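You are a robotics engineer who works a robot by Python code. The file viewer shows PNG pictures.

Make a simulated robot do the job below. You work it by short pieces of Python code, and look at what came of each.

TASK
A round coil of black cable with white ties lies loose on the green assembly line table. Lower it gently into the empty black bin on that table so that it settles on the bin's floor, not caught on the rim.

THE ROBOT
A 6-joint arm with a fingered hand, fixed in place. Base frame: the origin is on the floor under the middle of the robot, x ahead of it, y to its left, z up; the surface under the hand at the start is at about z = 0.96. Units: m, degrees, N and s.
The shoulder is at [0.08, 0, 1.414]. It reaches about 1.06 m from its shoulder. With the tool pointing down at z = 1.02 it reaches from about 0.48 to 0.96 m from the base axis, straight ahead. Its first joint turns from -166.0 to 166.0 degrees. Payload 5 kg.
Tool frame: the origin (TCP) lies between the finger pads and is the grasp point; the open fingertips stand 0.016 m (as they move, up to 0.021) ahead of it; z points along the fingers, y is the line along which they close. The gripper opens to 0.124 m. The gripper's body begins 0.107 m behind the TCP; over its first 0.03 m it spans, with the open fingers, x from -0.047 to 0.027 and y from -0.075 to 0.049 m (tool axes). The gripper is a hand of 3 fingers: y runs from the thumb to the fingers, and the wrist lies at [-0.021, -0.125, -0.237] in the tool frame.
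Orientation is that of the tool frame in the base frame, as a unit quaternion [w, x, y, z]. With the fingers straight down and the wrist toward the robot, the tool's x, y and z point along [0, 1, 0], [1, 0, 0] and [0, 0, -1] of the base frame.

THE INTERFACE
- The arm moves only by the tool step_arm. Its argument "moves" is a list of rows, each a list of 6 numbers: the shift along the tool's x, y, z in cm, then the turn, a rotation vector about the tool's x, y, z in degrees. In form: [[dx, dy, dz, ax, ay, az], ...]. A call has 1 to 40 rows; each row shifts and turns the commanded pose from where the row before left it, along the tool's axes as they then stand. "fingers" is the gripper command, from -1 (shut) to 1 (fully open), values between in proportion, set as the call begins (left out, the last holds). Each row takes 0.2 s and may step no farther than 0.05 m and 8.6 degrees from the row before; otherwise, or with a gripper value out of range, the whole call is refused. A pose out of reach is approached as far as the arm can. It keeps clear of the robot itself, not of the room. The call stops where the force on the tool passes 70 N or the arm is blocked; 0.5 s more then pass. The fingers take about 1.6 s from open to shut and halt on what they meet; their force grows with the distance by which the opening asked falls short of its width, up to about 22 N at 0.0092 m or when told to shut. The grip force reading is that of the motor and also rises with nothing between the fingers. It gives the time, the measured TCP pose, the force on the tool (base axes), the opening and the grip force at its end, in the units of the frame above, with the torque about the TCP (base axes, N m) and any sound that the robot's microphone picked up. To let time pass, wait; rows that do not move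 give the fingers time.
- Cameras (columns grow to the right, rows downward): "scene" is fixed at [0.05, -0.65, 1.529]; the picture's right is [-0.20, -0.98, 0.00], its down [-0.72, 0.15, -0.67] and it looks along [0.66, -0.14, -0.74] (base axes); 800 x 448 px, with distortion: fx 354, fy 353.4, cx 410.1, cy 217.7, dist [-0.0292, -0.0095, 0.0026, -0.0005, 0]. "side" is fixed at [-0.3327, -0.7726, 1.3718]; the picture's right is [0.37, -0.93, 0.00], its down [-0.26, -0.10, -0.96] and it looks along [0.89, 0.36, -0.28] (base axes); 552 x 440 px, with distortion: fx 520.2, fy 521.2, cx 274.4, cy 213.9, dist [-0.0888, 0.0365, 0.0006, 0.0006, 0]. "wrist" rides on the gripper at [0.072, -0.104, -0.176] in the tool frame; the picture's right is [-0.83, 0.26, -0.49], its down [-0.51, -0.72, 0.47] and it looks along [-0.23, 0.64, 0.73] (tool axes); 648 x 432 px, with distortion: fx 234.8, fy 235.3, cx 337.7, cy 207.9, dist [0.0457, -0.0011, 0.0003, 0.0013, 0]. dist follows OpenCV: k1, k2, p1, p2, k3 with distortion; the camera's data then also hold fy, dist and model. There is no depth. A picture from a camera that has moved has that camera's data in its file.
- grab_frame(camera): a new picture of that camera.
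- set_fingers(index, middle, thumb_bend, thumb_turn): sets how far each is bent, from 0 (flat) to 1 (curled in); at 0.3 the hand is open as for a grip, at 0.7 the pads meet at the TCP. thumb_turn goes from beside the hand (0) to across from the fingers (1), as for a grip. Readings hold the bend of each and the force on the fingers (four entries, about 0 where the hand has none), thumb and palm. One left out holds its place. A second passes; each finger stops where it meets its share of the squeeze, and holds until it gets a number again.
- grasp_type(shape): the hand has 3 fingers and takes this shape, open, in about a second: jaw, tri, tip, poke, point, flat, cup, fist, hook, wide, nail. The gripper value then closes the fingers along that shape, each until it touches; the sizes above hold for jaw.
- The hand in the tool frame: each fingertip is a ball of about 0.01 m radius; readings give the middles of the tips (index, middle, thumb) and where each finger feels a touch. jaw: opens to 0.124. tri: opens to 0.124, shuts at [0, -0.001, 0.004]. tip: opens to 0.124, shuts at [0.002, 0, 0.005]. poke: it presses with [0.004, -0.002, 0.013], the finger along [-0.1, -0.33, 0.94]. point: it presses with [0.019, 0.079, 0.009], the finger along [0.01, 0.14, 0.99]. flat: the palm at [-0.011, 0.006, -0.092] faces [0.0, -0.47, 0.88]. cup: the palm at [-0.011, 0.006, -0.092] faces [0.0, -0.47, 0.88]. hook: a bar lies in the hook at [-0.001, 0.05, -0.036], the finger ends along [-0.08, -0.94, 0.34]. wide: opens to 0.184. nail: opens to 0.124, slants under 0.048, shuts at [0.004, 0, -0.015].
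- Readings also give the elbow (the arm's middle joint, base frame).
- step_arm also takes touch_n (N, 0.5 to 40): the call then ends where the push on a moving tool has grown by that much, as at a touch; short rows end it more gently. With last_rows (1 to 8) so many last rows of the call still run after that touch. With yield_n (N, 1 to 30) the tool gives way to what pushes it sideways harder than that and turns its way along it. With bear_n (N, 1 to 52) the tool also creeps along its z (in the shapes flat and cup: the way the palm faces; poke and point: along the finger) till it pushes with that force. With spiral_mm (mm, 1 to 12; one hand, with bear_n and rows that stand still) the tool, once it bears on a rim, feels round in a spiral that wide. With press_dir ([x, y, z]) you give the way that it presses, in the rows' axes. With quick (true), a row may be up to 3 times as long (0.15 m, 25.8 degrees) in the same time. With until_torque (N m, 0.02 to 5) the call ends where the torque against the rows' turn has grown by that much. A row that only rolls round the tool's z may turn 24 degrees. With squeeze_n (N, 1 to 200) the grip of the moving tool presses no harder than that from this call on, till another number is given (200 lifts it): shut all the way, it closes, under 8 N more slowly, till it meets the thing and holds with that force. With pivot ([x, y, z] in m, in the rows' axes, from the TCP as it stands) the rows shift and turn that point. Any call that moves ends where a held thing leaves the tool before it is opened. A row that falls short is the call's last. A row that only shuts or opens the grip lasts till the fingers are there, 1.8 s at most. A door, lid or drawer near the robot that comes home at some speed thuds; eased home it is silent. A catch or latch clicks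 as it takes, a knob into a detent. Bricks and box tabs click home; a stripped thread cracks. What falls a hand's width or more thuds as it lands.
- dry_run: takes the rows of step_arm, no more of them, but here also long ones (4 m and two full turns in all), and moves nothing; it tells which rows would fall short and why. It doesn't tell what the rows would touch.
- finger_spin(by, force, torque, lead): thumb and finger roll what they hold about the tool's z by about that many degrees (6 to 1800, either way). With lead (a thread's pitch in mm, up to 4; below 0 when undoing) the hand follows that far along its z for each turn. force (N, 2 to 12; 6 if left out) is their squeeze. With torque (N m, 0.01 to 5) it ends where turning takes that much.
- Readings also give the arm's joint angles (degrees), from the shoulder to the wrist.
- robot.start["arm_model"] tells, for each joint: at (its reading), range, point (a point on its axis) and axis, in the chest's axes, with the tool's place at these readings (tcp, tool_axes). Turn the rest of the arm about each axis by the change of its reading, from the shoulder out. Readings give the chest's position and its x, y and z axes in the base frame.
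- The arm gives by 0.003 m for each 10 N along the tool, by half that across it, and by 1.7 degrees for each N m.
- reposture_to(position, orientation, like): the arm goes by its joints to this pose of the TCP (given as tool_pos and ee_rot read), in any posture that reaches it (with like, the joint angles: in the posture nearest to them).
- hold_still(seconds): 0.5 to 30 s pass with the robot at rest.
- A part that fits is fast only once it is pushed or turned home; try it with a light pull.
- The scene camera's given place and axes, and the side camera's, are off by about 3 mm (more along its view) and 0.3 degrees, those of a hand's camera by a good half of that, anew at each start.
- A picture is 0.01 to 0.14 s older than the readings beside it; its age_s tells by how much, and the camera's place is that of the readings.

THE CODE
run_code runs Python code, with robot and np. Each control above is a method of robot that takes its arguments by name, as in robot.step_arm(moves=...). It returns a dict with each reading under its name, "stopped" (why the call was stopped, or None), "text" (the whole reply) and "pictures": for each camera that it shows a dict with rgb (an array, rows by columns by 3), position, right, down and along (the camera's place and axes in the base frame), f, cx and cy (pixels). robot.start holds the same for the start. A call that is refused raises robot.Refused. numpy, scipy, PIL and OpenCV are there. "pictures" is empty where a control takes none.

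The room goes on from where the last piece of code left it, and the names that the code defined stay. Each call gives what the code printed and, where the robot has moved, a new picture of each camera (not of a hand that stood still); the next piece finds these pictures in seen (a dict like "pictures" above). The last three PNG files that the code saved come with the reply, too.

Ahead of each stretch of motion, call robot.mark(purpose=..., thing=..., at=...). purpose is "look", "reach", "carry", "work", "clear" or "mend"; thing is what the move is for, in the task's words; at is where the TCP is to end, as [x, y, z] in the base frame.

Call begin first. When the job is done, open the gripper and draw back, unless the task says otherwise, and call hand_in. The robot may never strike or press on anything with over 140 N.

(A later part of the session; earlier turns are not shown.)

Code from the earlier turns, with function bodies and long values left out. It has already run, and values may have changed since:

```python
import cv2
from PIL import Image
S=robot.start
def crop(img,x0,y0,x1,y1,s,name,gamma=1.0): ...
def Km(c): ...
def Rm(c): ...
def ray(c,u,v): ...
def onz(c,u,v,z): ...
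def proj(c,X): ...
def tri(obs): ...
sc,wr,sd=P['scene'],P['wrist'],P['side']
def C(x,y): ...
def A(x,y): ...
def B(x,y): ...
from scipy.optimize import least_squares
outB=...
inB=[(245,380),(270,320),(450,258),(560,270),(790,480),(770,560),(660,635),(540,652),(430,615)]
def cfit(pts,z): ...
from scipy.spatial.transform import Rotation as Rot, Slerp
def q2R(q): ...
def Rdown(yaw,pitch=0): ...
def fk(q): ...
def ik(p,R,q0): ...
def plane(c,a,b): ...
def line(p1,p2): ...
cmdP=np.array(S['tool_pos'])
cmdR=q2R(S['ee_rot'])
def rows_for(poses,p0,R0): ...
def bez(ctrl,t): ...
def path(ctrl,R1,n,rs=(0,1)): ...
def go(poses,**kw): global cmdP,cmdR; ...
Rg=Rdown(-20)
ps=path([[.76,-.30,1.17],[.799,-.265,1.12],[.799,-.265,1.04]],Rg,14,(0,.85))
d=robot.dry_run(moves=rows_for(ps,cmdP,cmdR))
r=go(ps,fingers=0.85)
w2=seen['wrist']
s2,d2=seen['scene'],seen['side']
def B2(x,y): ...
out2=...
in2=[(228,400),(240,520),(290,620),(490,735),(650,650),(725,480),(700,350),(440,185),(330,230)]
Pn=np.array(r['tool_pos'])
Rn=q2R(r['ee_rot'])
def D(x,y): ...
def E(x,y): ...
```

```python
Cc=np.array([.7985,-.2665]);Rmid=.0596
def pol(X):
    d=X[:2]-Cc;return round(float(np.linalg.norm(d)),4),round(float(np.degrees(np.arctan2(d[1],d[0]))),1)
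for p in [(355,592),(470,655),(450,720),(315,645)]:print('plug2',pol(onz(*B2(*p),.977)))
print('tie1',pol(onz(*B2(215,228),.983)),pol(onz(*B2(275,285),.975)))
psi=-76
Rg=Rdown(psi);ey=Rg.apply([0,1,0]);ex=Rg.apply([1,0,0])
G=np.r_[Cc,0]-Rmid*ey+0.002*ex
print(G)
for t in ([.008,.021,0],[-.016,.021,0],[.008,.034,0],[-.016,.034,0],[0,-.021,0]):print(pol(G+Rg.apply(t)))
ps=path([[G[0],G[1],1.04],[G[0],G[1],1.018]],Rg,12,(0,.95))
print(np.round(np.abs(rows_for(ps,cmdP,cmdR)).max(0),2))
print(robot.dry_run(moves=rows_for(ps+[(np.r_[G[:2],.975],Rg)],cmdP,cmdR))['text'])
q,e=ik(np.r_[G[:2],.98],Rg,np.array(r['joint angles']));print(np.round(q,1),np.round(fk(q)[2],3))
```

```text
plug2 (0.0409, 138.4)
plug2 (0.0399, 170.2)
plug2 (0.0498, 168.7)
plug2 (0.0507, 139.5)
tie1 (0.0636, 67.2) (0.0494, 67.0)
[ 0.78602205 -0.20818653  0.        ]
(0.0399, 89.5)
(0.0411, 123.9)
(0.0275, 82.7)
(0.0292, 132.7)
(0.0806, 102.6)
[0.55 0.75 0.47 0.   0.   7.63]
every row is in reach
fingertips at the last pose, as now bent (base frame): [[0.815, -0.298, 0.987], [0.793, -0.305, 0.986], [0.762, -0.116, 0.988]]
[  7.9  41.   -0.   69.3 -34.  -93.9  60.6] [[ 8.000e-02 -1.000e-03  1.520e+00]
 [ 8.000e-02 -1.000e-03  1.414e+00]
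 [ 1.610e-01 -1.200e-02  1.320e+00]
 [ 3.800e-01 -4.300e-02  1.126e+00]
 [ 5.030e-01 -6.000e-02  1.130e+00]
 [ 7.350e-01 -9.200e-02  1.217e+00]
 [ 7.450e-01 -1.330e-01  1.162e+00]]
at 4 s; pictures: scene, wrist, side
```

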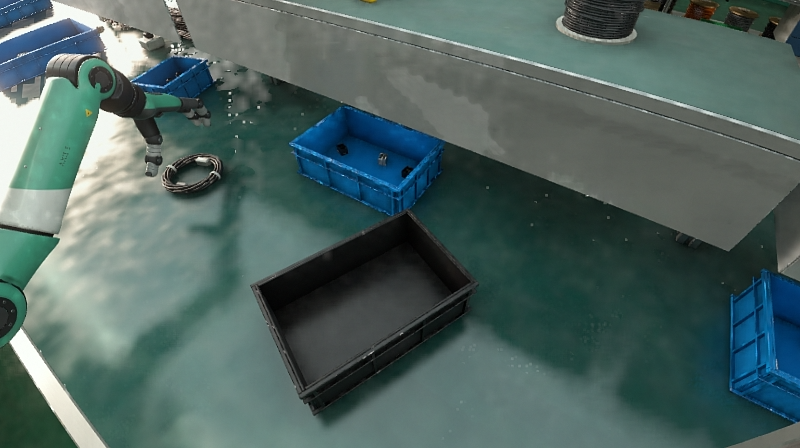

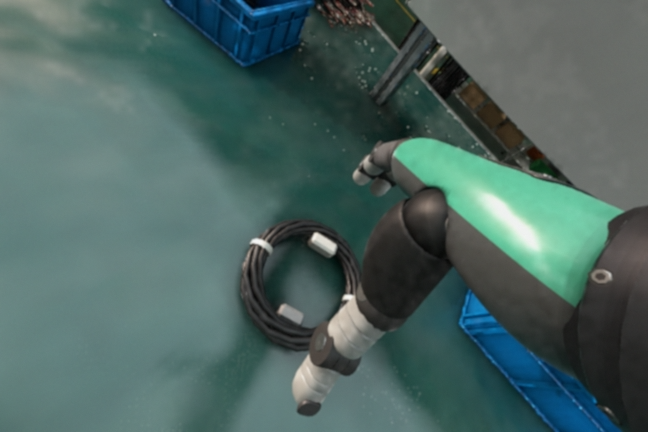

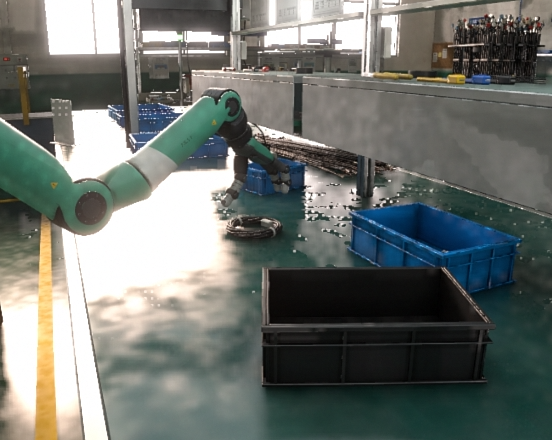

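```python
psi=-81
Rg=Rdown(psi);ey=Rg.apply([0,1,0]);ex=Rg.apply([1,0,0])
G=np.r_[Cc,0]-Rmid*ey+0.0025*ex
robot.mark(purpose='reach',thing='coil of black cable',at=[float(G[0]),float(G[1]),.981])
ps=path([[G[0],G[1],1.04],[G[0],G[1],1.016]],Rg,13,(0,.97))
print(np.round(np.abs(rows_for(ps,cmdP,cmdR)).max(0),2))
r=go(ps,fingers=-0.48)
def overlay(c,pts,box,s,name,gamma=.7):
    x0,y0,x1,y1=box
    im=cv2.resize(c['rgb'][y0:y1,x0:x1],None,fx=s,fy=s,interpolation=cv2.INTER_CUBIC);im=(255*(im/255.)**gamma).astype(np.uint8)
    for X,col in pts:
        for u,v in proj(c,X):cv2.circle(im,(int((u-x0+.5)*s),int((v-y0+.5)*s)),2,col,-1)
    Image.fromarray(im).save(name)
def ring(c,R,z,n=48):
    a=np.linspace(0,2*np.pi,n,endpoint=False);return np.c_[c[0]+R*np.cos(a),c[1]+R*np.sin(a),np.full(n,z)]
w3=robot.grab_frame(camera='wrist')['pictures']['wrist']
tips=np.array(r['tool_pos'])+q2R(r['ee_rot']).apply(r['fingertips'])
print(tips,[pol(t) for t in tips])
td=tips.copy();td[:,2]=.971
overlay(w3,[(ring(Cc,.0705,.971),(255,0,0)),(ring(Cc,.0488,.971),(255,0,0)),(tips,(0,0,255)),(td,(255,255,0))],(230,150,410,330),5,'a.png')
```

```text
[0.56 0.67 0.47 0.   0.   7.58]
time: 7.3
tool_pos: [0.7909, -0.2084, 1.0161]
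ee_rot: [-0.001, 0.997, 0.078, 0.0]
ft_force: [0.6, 0.0, -0.5]
torque: [0.0, -0.02, -0.03]
opening: 0.0483
finger_force: 0.0
shape: wide
bend: [0.55, 0.55, 0.55, 1.0]
finger forces: [0.0, 0.1, 0.1, 0.0, 0.0, 0.0]
fingertips: [[0.0082, 0.0327, 0.0052], [-0.0145, 0.034, 0.0041], [0.0004, -0.0331, 0.0025]]
joint angles: [7.5, 45.0, 0.0, 67.8, -35.6, -98.9, 63.5]
elbow: [0.3984, -0.0443, 1.1466]
joints allow a turn about the tool's z of: [40.0, -150.0]
chest position: [0.0005, -0.0009, 1.4133]
chest axes: [[1.0, 0.0, 0.0], [0.0, 1.0, 0.0], [0.0, 0.0, 1.0]]
[[ 0.80408484 -0.23941647  1.01083609]
 [ 0.78186337 -0.24423309  1.01192996]
 [ 0.78614712 -0.1756356   1.01366606]] [(0.0277, 78.3), (0.0278, 126.8), (0.0917, 97.7)]
at 7 s; pictures: scene, wrist, side, a.png
```

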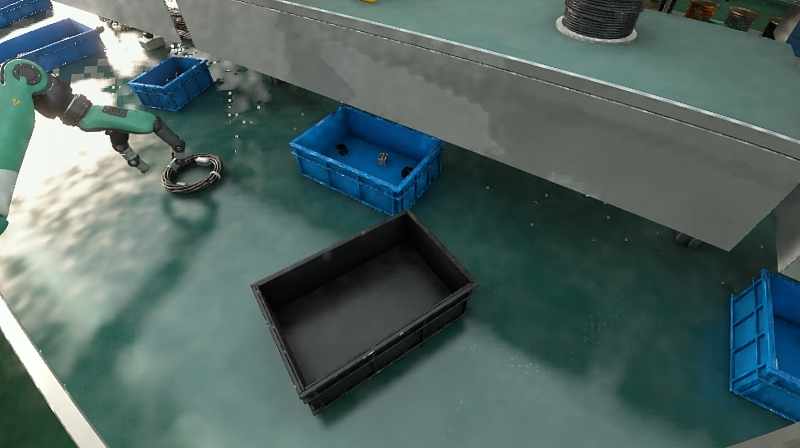

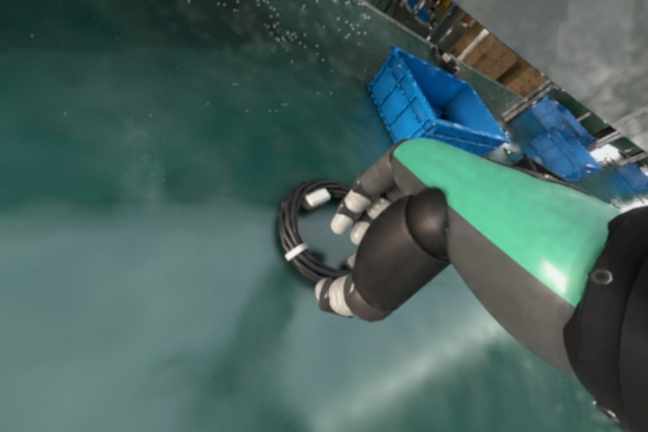

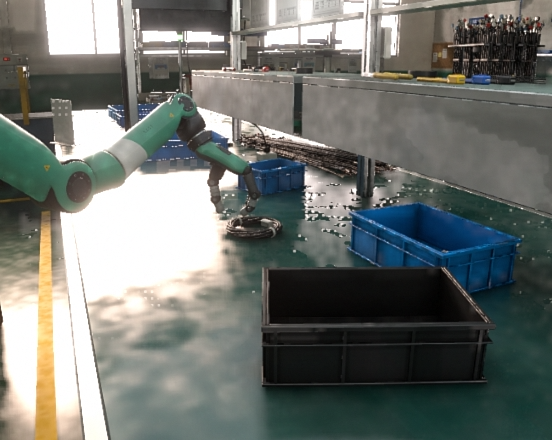

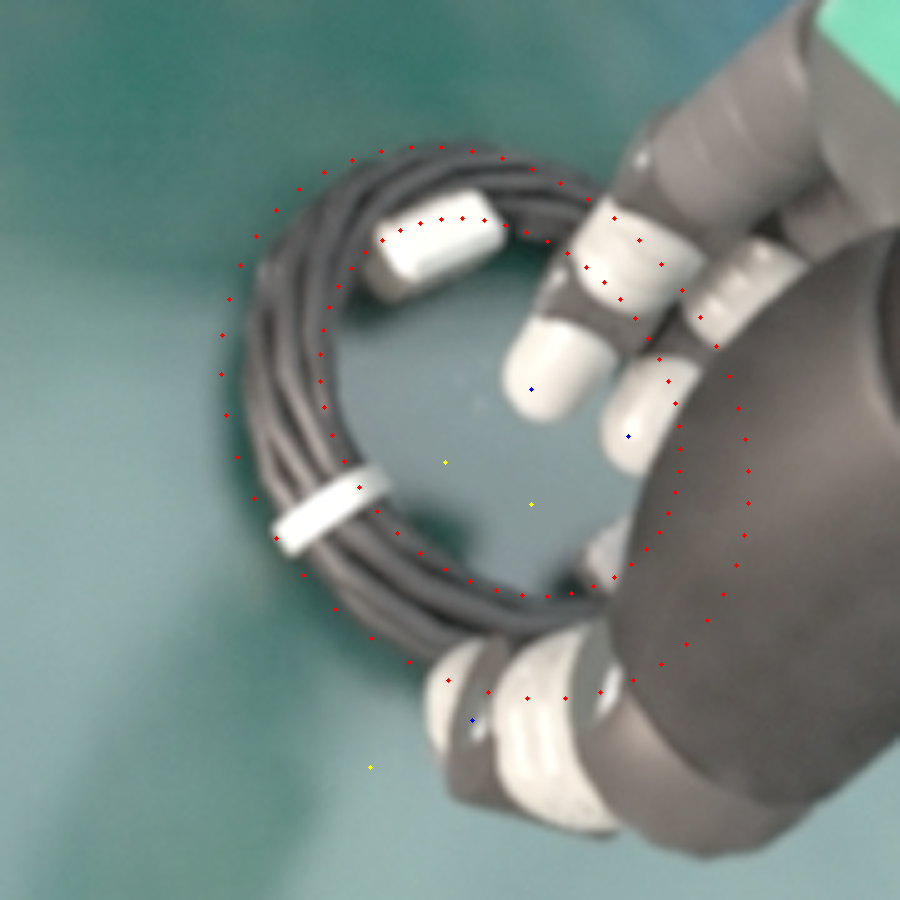

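```python
def B3(x,y):return (w3,230+x/5-.5,150+y/5-.5)
out3=[(560,175),(500,150),(440,145),(380,162),(310,210),(262,270),(243,370),(255,460),(320,575),(370,625),(420,660)]
in3=[(540,242),(348,310),(336,380),(352,450),(410,530),(470,580),(550,598)]
obs=[B(*p) for p in outB+inB]+[B2(*p) for p in out2+in2]+[B3(*p) for p in out3+in3]
rays=[ray(*o) for o in obs]
def res(p):
    Q=ring(p[:2],p[3],p[2],720);o_=[]
    for o,d in rays:
        V=Q-o;o_.append(np.linalg.norm(V-np.outer(V@d,d),axis=1).min()-p[4])
    return np.array(o_)
f=least_squares(res,[.7985,-.2665,.972,.06,.01],diff_step=1e-4);print(f.x,np.round(f.fun*1000,1))
n1=len(outB+inB)
f2=least_squares(lambda p:res(p)[n1:],[.7985,-.2665,.972,.06,.01],diff_step=1e-4);print(f2.x)
for z in (.97,.974,.978):
    print(z,least_squares(lambda p:res([p[0],p[1],z,p[2],p[3]])[-18:],[.7985,-.2665,.06,.01],diff_step=1e-4).x)
print('tie1',tri([B2(210,225),B3(322,512),B(335,165)]))
print('plug1',tri([B2(595,222),B3(440,232),B(715,350)]))
```

```text
[ 0.79708649 -0.26522414  0.97591043  0.05881613  0.00952365] [-0.5  0.5  0.8  1.8  1.8  1.9  1.4  3.2  1.9 -0.8 -0.4 -0.9 -1.9 -1.8
  1.3  0.3  0.1 -1.1 -2.5 -1.7 -1.3 -2.5 -0.1  1.2  1.2  0.4  0.2  0.2
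 -0.7 -0.3 -0.8 -1.6 -0.1  0.5  0.1  0.7 -0.7 -0.4 -0.1 -0.1  2.7  0.7
  0.3  1.   1.2 -1.7 -0.3 -0.3 -1.7 -2.5 -1.  -0.8 -0.  -0.1  0.1  0.4
  1.   2.4  0.7 -0.4 -0.2 -1.1  0.1]
[ 0.79641131 -0.26351151  0.97727531  0.05795635  0.00959494]
0.97 [ 0.79459013 -0.26914446  0.060032    0.00986059]
0.974 [ 0.79549211 -0.26603143  0.058958    0.00968394]
0.978 [ 0.79640427 -0.26291517  0.05787744  0.0095066 ]
tie1 (array([ 0.82349333, -0.20642943,  0.98498138]), [array([-0.1, -0.7]), array([ 0.1, -2.2]), array([-1.3,  0.4])])
plug1 (array([ 0.83705046, -0.2815329 ,  0.98329643]), [array([1. , 0.2]), array([-0.7, -0.4]), array([-0.7,  0. ])])
at 7 s; pictures: none, as the robot has not moved
```

```python
Cc=np.array([.7968,-.2660]);Rmid=.059
G=np.r_[Cc,0]-Rmid*ey+0.0025*ex
zs=[1.012,1.007,1.002,.997,.992,.988,.985,.983,.9815,.980,.9785,.977,.9755,.974,.9725]
p0=cmdP.copy()
ps=[(np.r_[p0[:2]+(G[:2]-p0[:2])*min(1,(i+1)/3),z],Rg) for i,z in enumerate(zs)]
r=go(ps,touch_n=2.5)
```

```text
time: 10.9
tool_pos: [0.7892, -0.2076, 0.9766]
ee_rot: [0.0, 0.997, 0.078, 0.0]
ft_force: [-0.7, -0.2, 1.4]
torque: [-0.08, -0.05, -0.01]
opening: 0.0476
finger_force: 0.0
shape: wide
bend: [0.55, 0.55, 0.54, 1.0]
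finger forces: [1.8, 0.0, 0.0, 0.1, 0.0, 0.1]
fingertips: [[0.0089, 0.033, 0.0051], [-0.0145, 0.034, 0.0041], [-0.0006, -0.0353, 0.0026]]
touch: [[0.0139, 0.0357, 0.017], -, -]
joint angles: [7.5, 43.1, 0.0, 65.0, -35.4, -95.0, 66.3]
elbow: [0.3894, -0.0408, 1.1387]
joints allow a turn about the tool's z of: [40.0, -150.0]
chest position: [0.0004, -0.0009, 1.4133]
chest axes: [[1.0, 0.0, 0.0], [0.0, 1.0, 0.0], [0.0, 0.0, 1.0]]
stopped in row 15: the force on the tool changed by as much as was asked; the commanded pose now lies on the row's line, as far along as the tool got
at 11 s; pictures: scene, wrist, side
```

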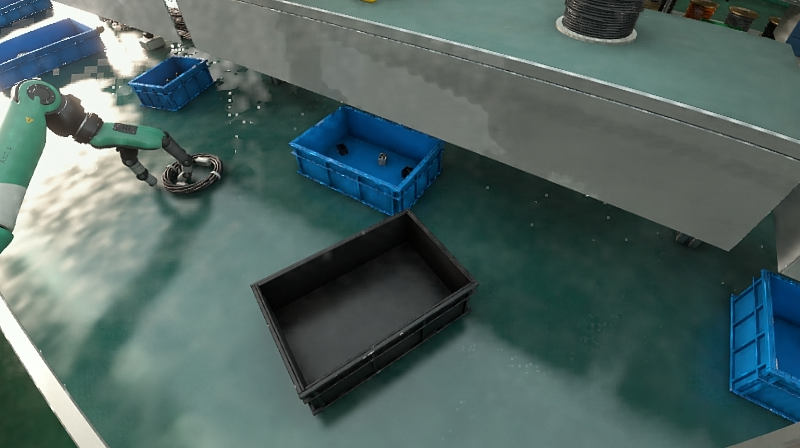

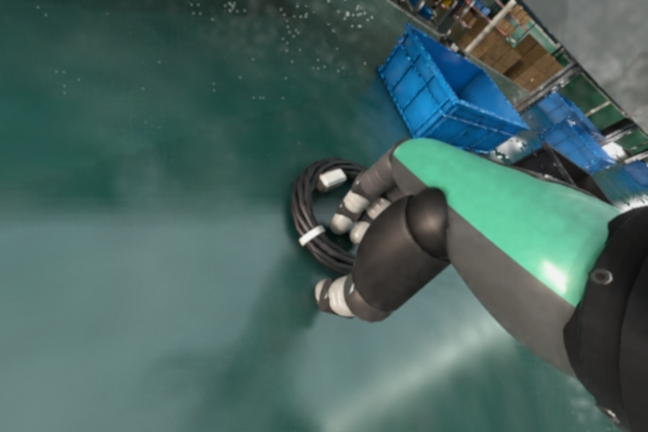

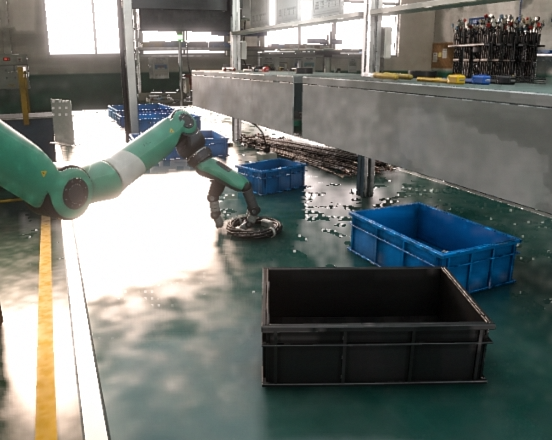

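```python
cmdP=np.r_[G[:2],.9766];cmdR=Rg
r=go([(cmdP+[0,0,.0008],Rg)]*7,fingers=-1,squeeze_n=16)
w=robot.grab_frame(camera='wrist')['pictures']['wrist']
crop(w['rgb'],260,140,420,330,5,'a.png',.7)
crop(robot.grab_frame(camera='side')['pictures']['side']['rgb'],190,170,300,250,9,'b.png',.8)
crop(robot.grab_frame(camera='scene')['pictures']['scene']['rgb'],120,125,240,205,8,'c.png',.8)
```

```text
time: 12.8
tool_pos: [0.7887, -0.2076, 0.9764]
ee_rot: [-0.001, 0.997, 0.078, -0.001]
ft_force: [1.0, -0.1, -0.1]
mean force: [0.36, -0.41, 1.1]
torque: [-0.02, 0.02, 0.01]
opening: 0.0206
finger_force: 11.6
shape: wide
bend: [0.66, 0.64, 0.62, 1.0]
finger forces: [6.6, 4.0, 0.1, 0.1, 10.7, 0.0]
fingertips: [[0.0075, 0.0163, 0.0048], [-0.0155, 0.0204, 0.0039], [-0.0004, -0.023, 0.0026]]
touch: [[0.0118, 0.0095, 0.0056], [-0.0182, 0.0125, 0.004], [0.0019, -0.0152, 0.0026]]
joint angles: [7.5, 43.1, 0.0, 65.1, -35.3, -95.1, 66.2]
elbow: [0.3894, -0.0408, 1.1387]
joints allow a turn about the tool's z of: [40.0, -150.0]
chest position: [0.0005, -0.0009, 1.4133]
chest axes: [[1.0, 0.0, -0.0001], [0.0, 1.0, 0.0], [0.0001, 0.0, 1.0]]
at 13 s; pictures: scene, wrist, side, a.png, b.png, c.png
```

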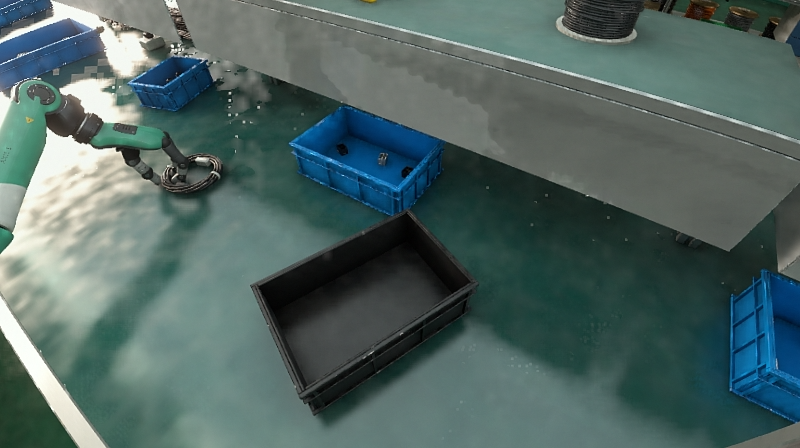

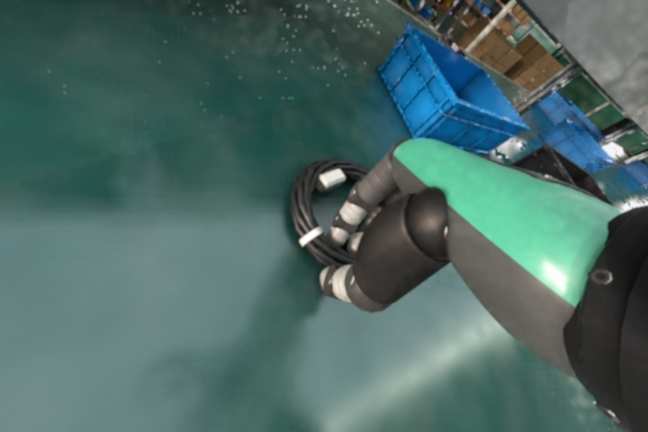

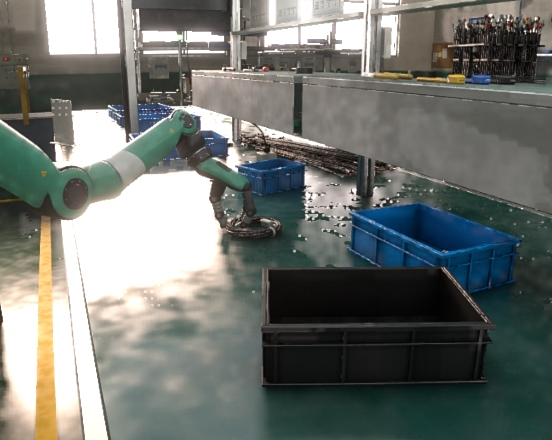

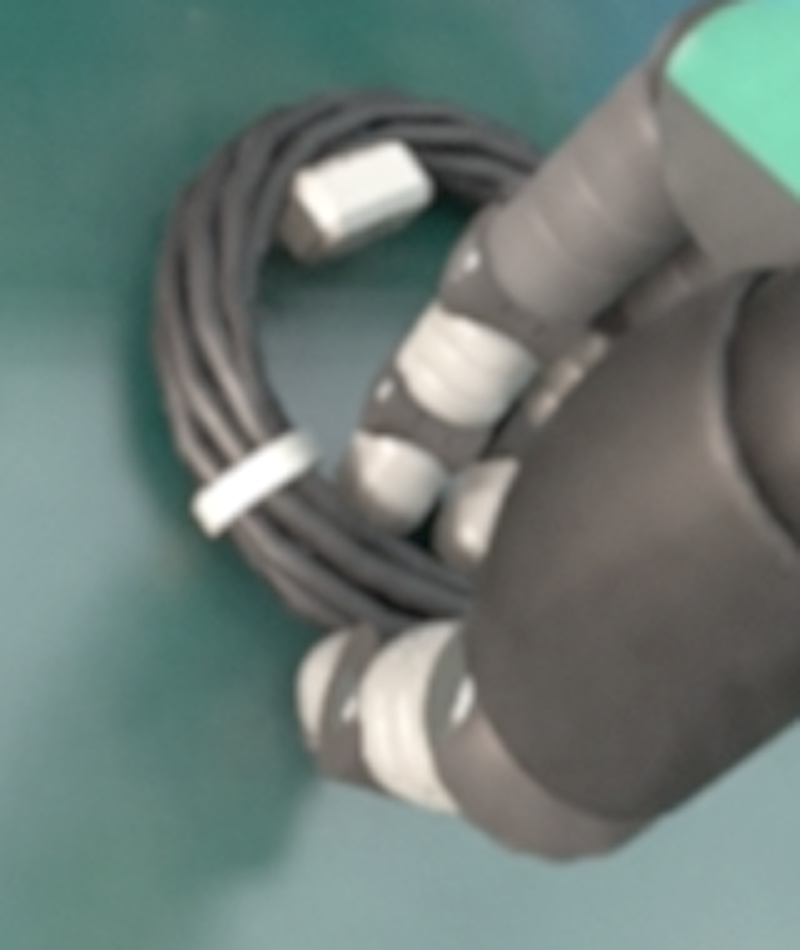

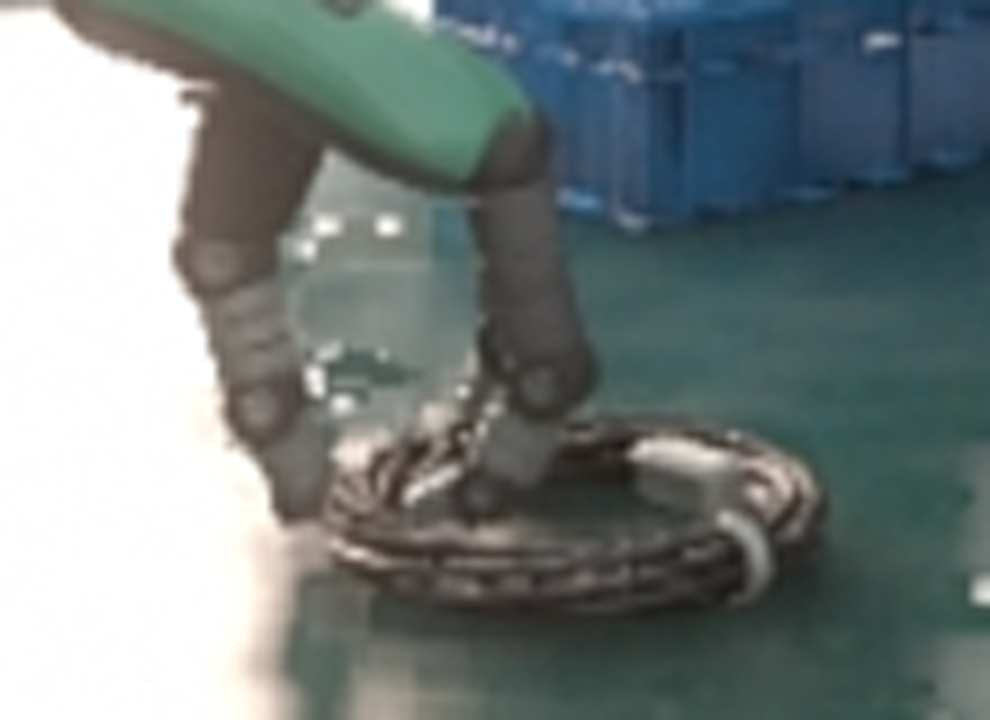

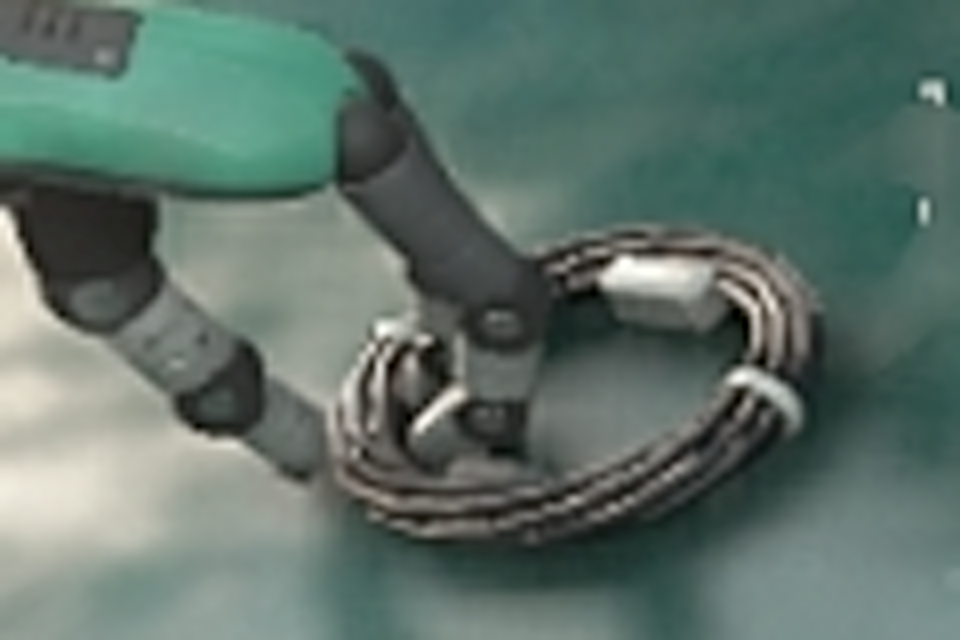

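```python
wg=w;rg=r
robot.mark(purpose='carry',thing='coil of black cable into the empty black bin',at=[.337,-.605,.985])
p0=cmdP.copy()
ps=[(p0+[0,0,dz],Rg) for dz in (.003,.009,.018,.029,.039,.046,.049)]
r=go(ps)
w=robot.grab_frame(camera='wrist')['pictures']['wrist']
crop(w['rgb'],260,140,420,330,5,'a.png',.7)
crop(robot.grab_frame(camera='side')['pictures']['side']['rgb'],190,160,300,240,9,'b.png',.8)
crop(robot.grab_frame(camera='scene')['pictures']['scene']['rgb'],110,115,230,195,8,'c.png',.8)
```

```text
time: 14.5
tool_pos: [0.7891, -0.2078, 1.0262]
ee_rot: [0.001, 0.997, 0.078, -0.001]
ft_force: [-0.4, 0.1, -0.8]
torque: [0.06, 0.02, 0.01]
opening: 0.0179
finger_force: 15.8
shape: wide
bend: [0.65, 0.63, 0.63, 1.0]
finger forces: [9.8, 5.9, 0.0, 0.0, 14.7, 0.1]
fingertips: [[0.0093, 0.0164, 0.0055], [-0.0154, 0.0199, 0.0048], [0.0001, -0.021, 0.0024]]
touch: [[0.0119, 0.0112, 0.0049], [-0.0178, 0.013, 0.0048], [0.0026, -0.0136, 0.0042]]
joint angles: [7.4, 45.2, 0.0, 69.0, -36.1, -100.0, 62.6]
elbow: [0.4002, -0.0434, 1.1513]
joints allow a turn about the tool's z of: [40.0, -150.0]
chest position: [0.0004, -0.0009, 1.4133]
chest axes: [[1.0, 0.0, 0.0], [0.0, 1.0, 0.0], [0.0, 0.0, 1.0]]
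at 15 s; pictures: scene, wrist, side, a.png, b.png, c.png
```

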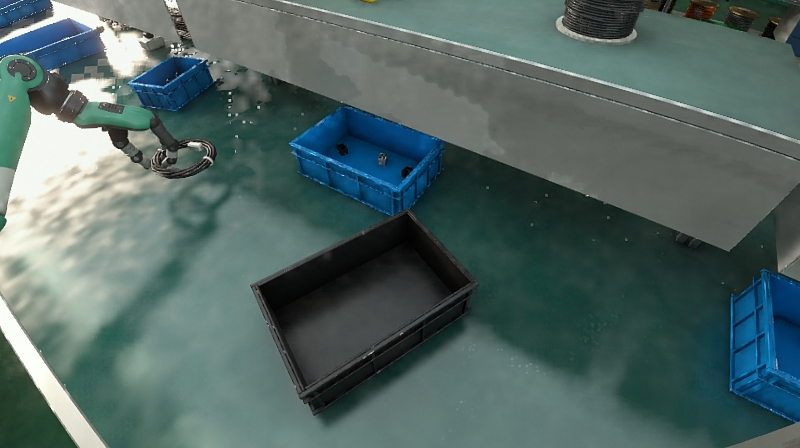

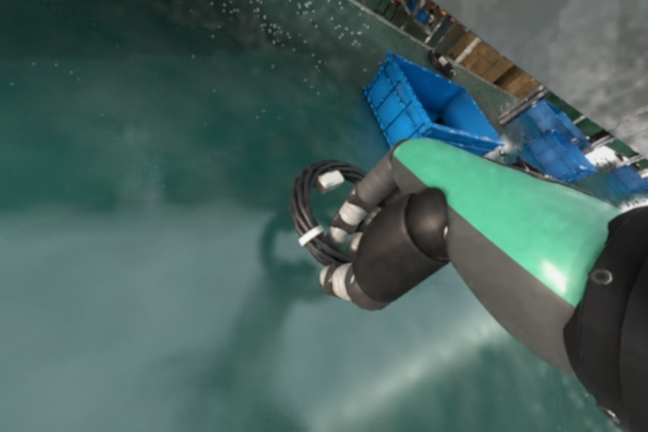

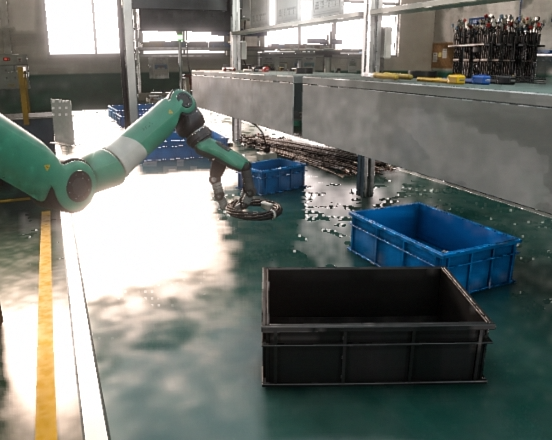

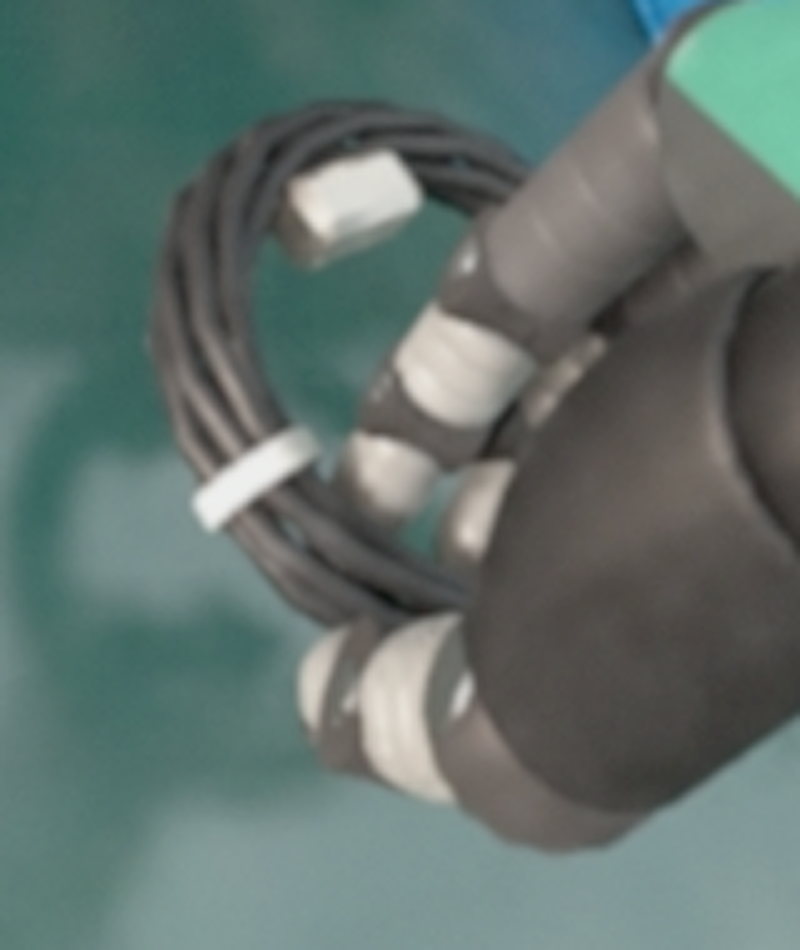

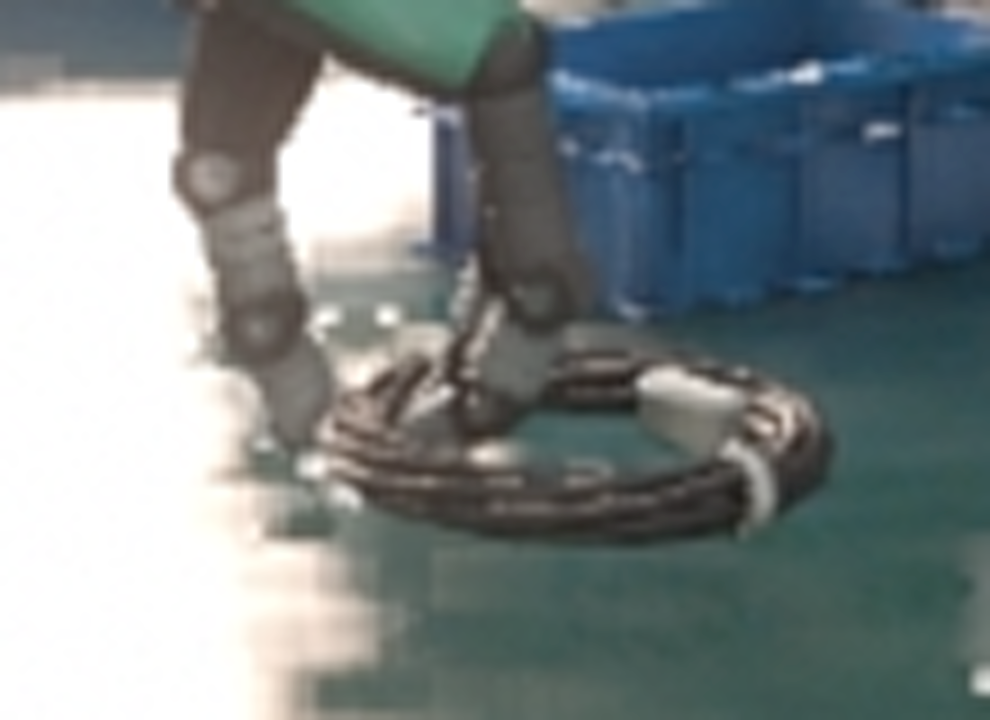

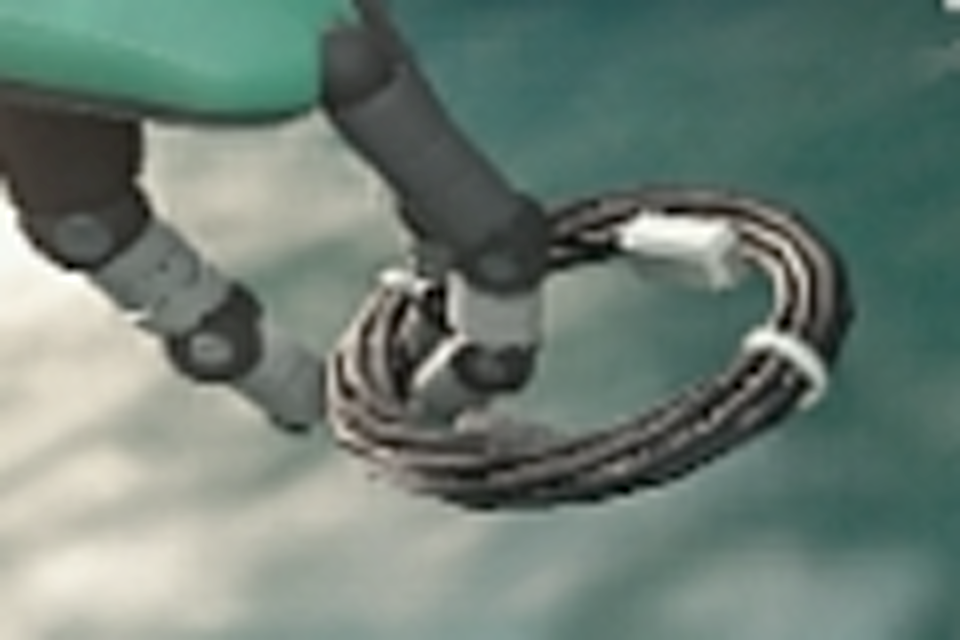

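```python
Cb=np.array([.355,-.639,0]);Rb=Rdown(-68);by=Rb.apply([0,1,0]);bx=Rb.apply([1,0,0])
T=Cb+(0.018-0.058)*by+0.0025*bx
print(T)
ps=path([[.775,-.22,1.14],[.47,-.49,1.14],[T[0],T[1],1.15],[T[0],T[1],1.10]],Rb,24,(.1,.9))
print(np.round(np.abs(rows_for(ps,cmdP,cmdR)).max(0),2));print(np.round([p for p,_ in ps],3))
d=robot.dry_run(moves=rows_for(ps+[(np.r_[T[:2],.98],Rb)],cmdP,cmdR));print(d['text'])
if 'every row is in reach' in d['text']:
    r=go(ps)
    w=robot.grab_frame(camera='wrist')['pictures']['wrist']
    s4=robot.grab_frame(camera='scene')['pictures']['scene'];d4=robot.grab_frame(camera='side')['pictures']['side']
    crop(w['rgb'],180,60,480,400,3,'a.png',.6)
    crop(d4['rgb'],245,200,505,400,4,'b.png',.6)
    crop(s4['rgb'],235,195,495,425,4,'c.png',.6)
```

```text
[ 0.3423337  -0.60097613  0.        ]
[3.75 1.91 1.3  0.   0.   1.06]
[[ 0.79  -0.208  1.029]
 [ 0.788 -0.209  1.037]
 [ 0.782 -0.214  1.048]
 [ 0.773 -0.223  1.061]
 [ 0.758 -0.235  1.074]
 [ 0.739 -0.252  1.086]
 [ 0.717 -0.272  1.096]
 [ 0.692 -0.294  1.105]
 [ 0.664 -0.318  1.113]
 [ 0.635 -0.344  1.119]
 [ 0.604 -0.371  1.124]
 [ 0.573 -0.398  1.128]
 [ 0.542 -0.426  1.132]
 [ 0.511 -0.453  1.134]
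 [ 0.481 -0.479  1.135]
 [ 0.453 -0.504  1.135]
 [ 0.427 -0.527  1.135]
 [ 0.403 -0.548  1.133]
 [ 0.383 -0.566  1.13 ]
 [ 0.366 -0.581  1.125]
 [ 0.353 -0.592  1.119]
 [ 0.345 -0.599  1.11 ]
 [ 0.342 -0.601  1.103]
 [ 0.342 -0.601  1.1  ]]
every row is in reach
fingertips at the last pose, as now bent (base frame): [[0.356, -0.614, 0.976], [0.334, -0.626, 0.976], [0.333, -0.581, 0.978]]
time: 19.7
tool_pos: [0.3409, -0.6021, 1.0997]
ee_rot: [0.0, 0.982, 0.191, -0.002]
ft_force: [-0.5, 0.1, -1.4]
torque: [0.09, 0.03, 0.01]
opening: 0.0179
finger_force: 15.7
shape: wide
bend: [0.65, 0.63, 0.63, 1.0]
finger forces: [9.1, 6.2, 0.0, 0.1, 14.7, 0.0]
fingertips: [[0.0086, 0.0158, 0.0056], [-0.0152, 0.0198, 0.0051], [0.0001, -0.021, 0.0024]]
touch: [[0.0118, 0.0102, 0.0047], [-0.0168, 0.0133, 0.0052], [0.0022, -0.0137, 0.0042]]
joint angles: [68.4, 33.0, 0.0, 105.9, 0.1, -101.9, -0.4]
elbow: [0.1761, -0.2431, 1.0902]
joints allow a turn about the tool's z of: [60.0, -70.0]
chest position: [0.0004, -0.0011, 1.4133]
chest axes: [[1.0, 0.0, 0.0], [0.0, 1.0, 0.0001], [0.0, -0.0001, 1.0]]
at 20 s; pictures: scene, wrist, side, a.png, b.png, c.png
```

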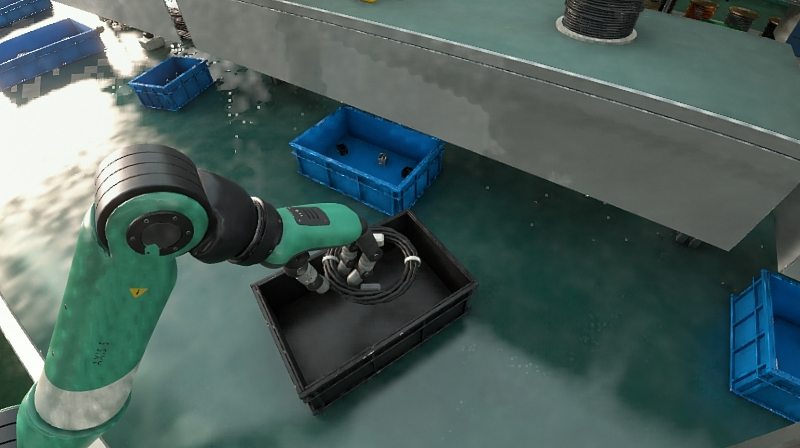

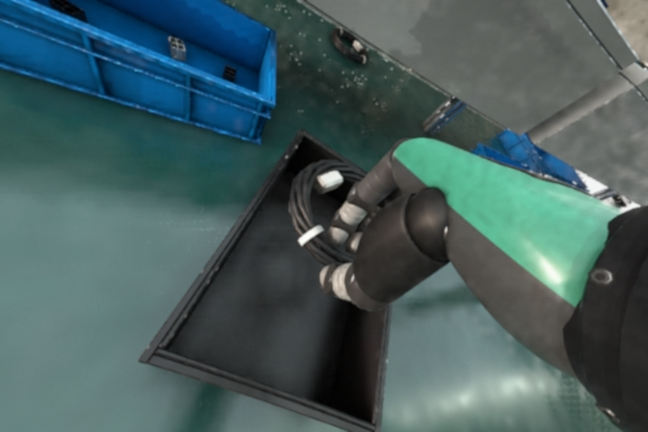

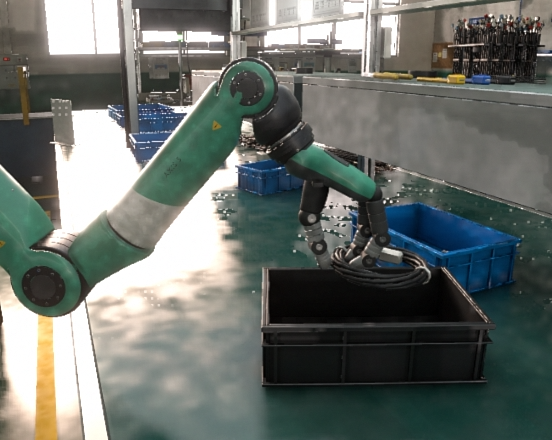

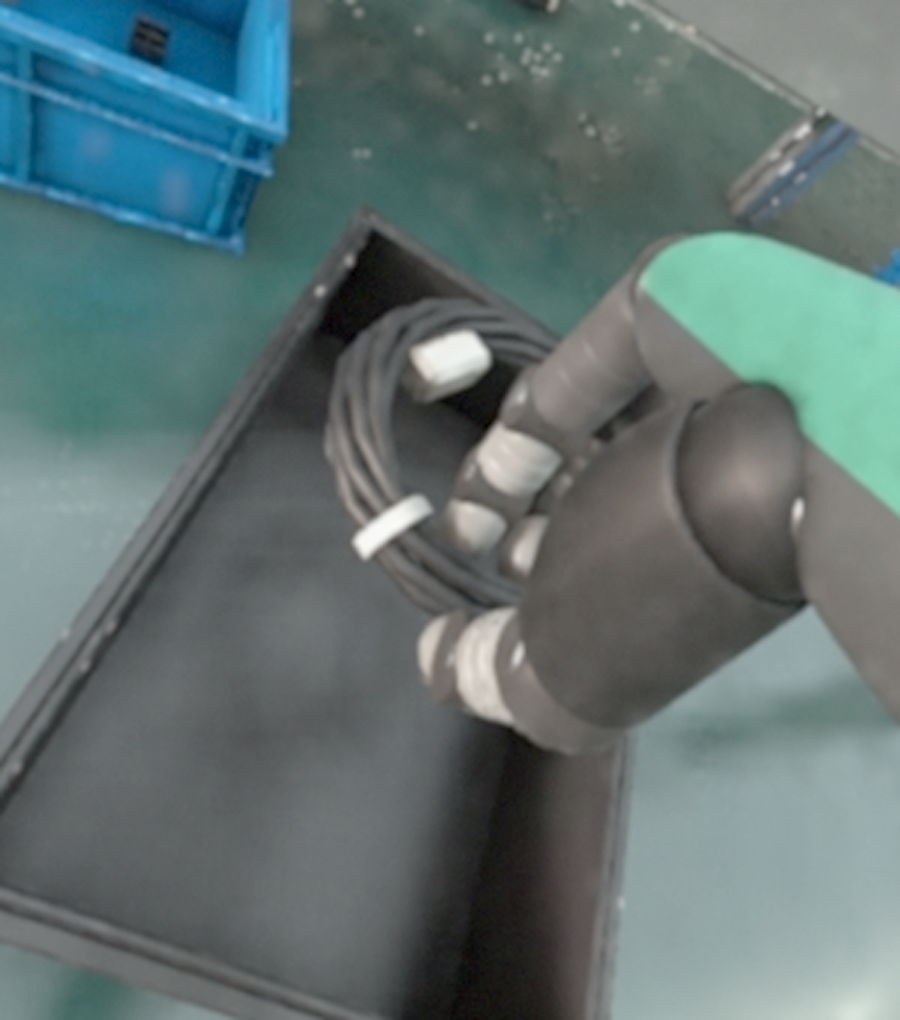

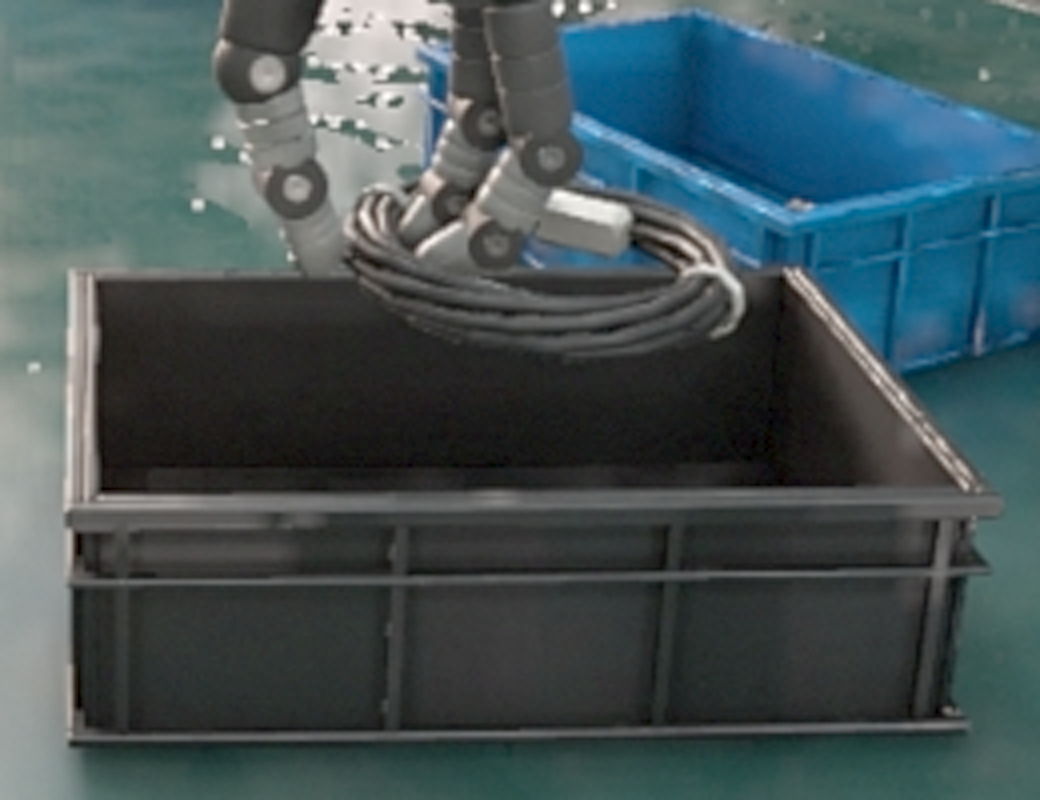

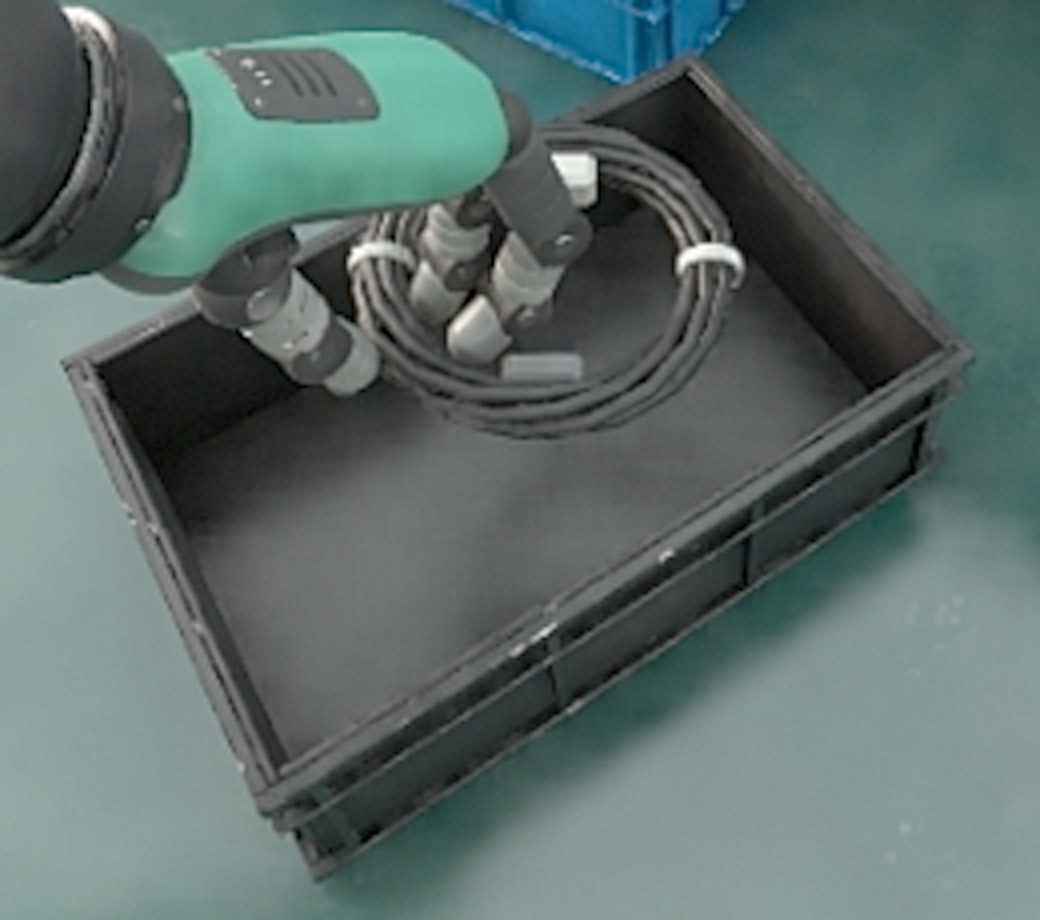

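```python
w4=w
def W(x,y):return (w4,180+x/3-.33,60+y/3-.33)
def Sx(x,y):return (s4,235+x/4-.375,195+y/4-.375)
def Dx(x,y):return (d4,245+x/4-.375,200+y/4-.375)
def bb(X):return np.round([(X-Cb)@bx,(X-Cb)@by,X[2]],4)
print('outer corners')
for n,o in [('FL',[Sx(63,362),Dx(70,270),(w4,139,361)]),('FR',[Sx(697,55),Dx(803,266),W(366,206)])]:
    X,e=tri(o);print(n,bb(X),e,bb(tri(o[:2])[0]))
print('inner corners (scene, side)')
for n,o in [('FL',[Sx(97,367),Dx(97,279)]),('FR',[Sx(686,75),Dx(782,276)]),('NR',[Sx(942,349),Dx(963,491)]),('NL',[Sx(281,768),Dx(99,497)])]:
    X,e=tri(o);print(n,bb(X),e,bb(onz(*o[0],1.05)))
print('wrist inner edges',[bb(onz(*W(*p),1.05)) for p in [(372,235),(200,500),(5,812),(612,760),(590,1000)]])
print('wrist outer edges',[bb(onz(*W(*p),1.05)) for p in [(366,206),(0,722),(632,760),(610,1010)]])
oS=[(550,126),(620,133),(690,175),(730,240),(722,330),(670,392),(600,428),(520,437),(440,412),(385,365),(355,300),(372,222)]
iS=[(605,175),(655,205),(680,250),(672,315),(635,358),(590,378),(470,370),(420,338),(400,290)]
oD=[(343,240),(360,205),(640,195),(715,235),(680,342),(580,357),(480,346),(400,315),(355,275)]
oW=[(550,335),(500,308),(440,298),(380,318),(335,375),(325,440),(345,510),(400,585)]
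iW=[(520,365),(393,410),(400,470),(450,548),(500,578)]
def tor(obs,p0):
    rays=[ray(*o) for o in obs];a=np.linspace(0,2*np.pi,1440)
    def res(p):
        Rr=Rb*Rot.from_rotvec([p[3],p[4],0]);Q=p[:3]+Rr.apply(np.c_[p[5]*np.cos(a),p[5]*np.sin(a),0*a]);o_=[]
        for o,d in rays:
            V=Q-o;o_.append(np.linalg.norm(V-np.outer(V@d,d),axis=1).min()-p[6])
        return np.array(o_)
    f=least_squares(res,p0,x_scale=[1,1,1,10,10,1,1]);return f
p0=[.36,-.655,1.09,0.05,0.01,.06,.0105]
for nm,obs in [('fixed',[Sx(*p) for p in oS+iS]+[Dx(*p) for p in oD]),('all',[Sx(*p) for p in oS+iS]+[Dx(*p) for p in oD]+[W(*p) for p in oW+iW])]:
    f=tor(obs,p0);print(nm,bb(f.x[:3]),np.degrees(f.x[3:5]),f.x[5:],np.std(f.fun))
print('tcp',bb(np.array(r['tool_pos'])),bb(cmdP))
print('ties',bb(tri([Sx(378,252),Dx(378,188),W(385,527)])[0]),bb(tri([Sx(712,255),Dx(705,268)])[0]),bb(tri([Sx(378,252),Dx(378,188)])[0]))
```

```text
outer corners
FL [ 0.0926 -0.1491  1.0547] [array([ 0.1, -0.1]), array([1.3, 0. ]), array([-3. ,  4.2])] [ 0.0928 -0.1503  1.0545]
FR [0.0951 0.1475 1.0536] [array([-0.1, -0.3]), array([-0.1,  0.4]), array([ 0.3, -0. ])] [0.0931 0.1467 1.055 ]
inner corners (scene, side)
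FL [ 0.083  -0.1396  1.0546] [array([-0.5,  0.2]), array([0.5, 0.1])] [ 0.0866 -0.1391  1.05  ]
FR [0.0866 0.1362 1.0534] [array([ 0.1, -0. ]), array([-0.1,  0. ])] [0.0893 0.1378 1.05  ]
NR [-0.09    0.1413  1.0504] [array([ 0.4, -0.2]), array([-0.5,  0.1])] [-0.0898  0.1407  1.05  ]
NL [-0.094  -0.1375  1.0528] [array([-0.7,  0.3]), array([0.7, 0.1])] [-0.0929 -0.1368  1.05  ]
wrist inner edges [array([0.0859, 0.1359, 1.05  ]), array([ 0.0847, -0.0293,  1.05  ]), array([ 0.0817, -0.125 ,  1.05  ]), array([-0.0931, -0.0433,  1.05  ]), array([-0.0958, -0.1145,  1.05  ])]
wrist outer edges [array([0.0958, 0.1519, 1.05  ]), array([ 0.0949, -0.1084,  1.05  ]), array([-0.1022, -0.0396,  1.05  ]), array([-0.1036, -0.1147,  1.05  ])]
fixed [-5.000e-04  1.710e-02  1.097e+00] [2.53211376 1.10832275] [0.06051375 0.00866839] 0.0006881449543965954
all [-6.0000e-04  1.7300e-02  1.0974e+00] [2.70834809 1.19642212] [0.06046946 0.00897307] 0.0008503480994767926
tcp [ 7.0000e-04 -3.9500e-02  1.0997e+00] [ 0.0025 -0.04    1.1   ]
ties [ 0.0348 -0.0358  1.1076] [-0.036   0.0672  1.107 ] [ 0.0286 -0.0356  1.1127]
at 20 s; pictures: none, as the robot has not moved
```

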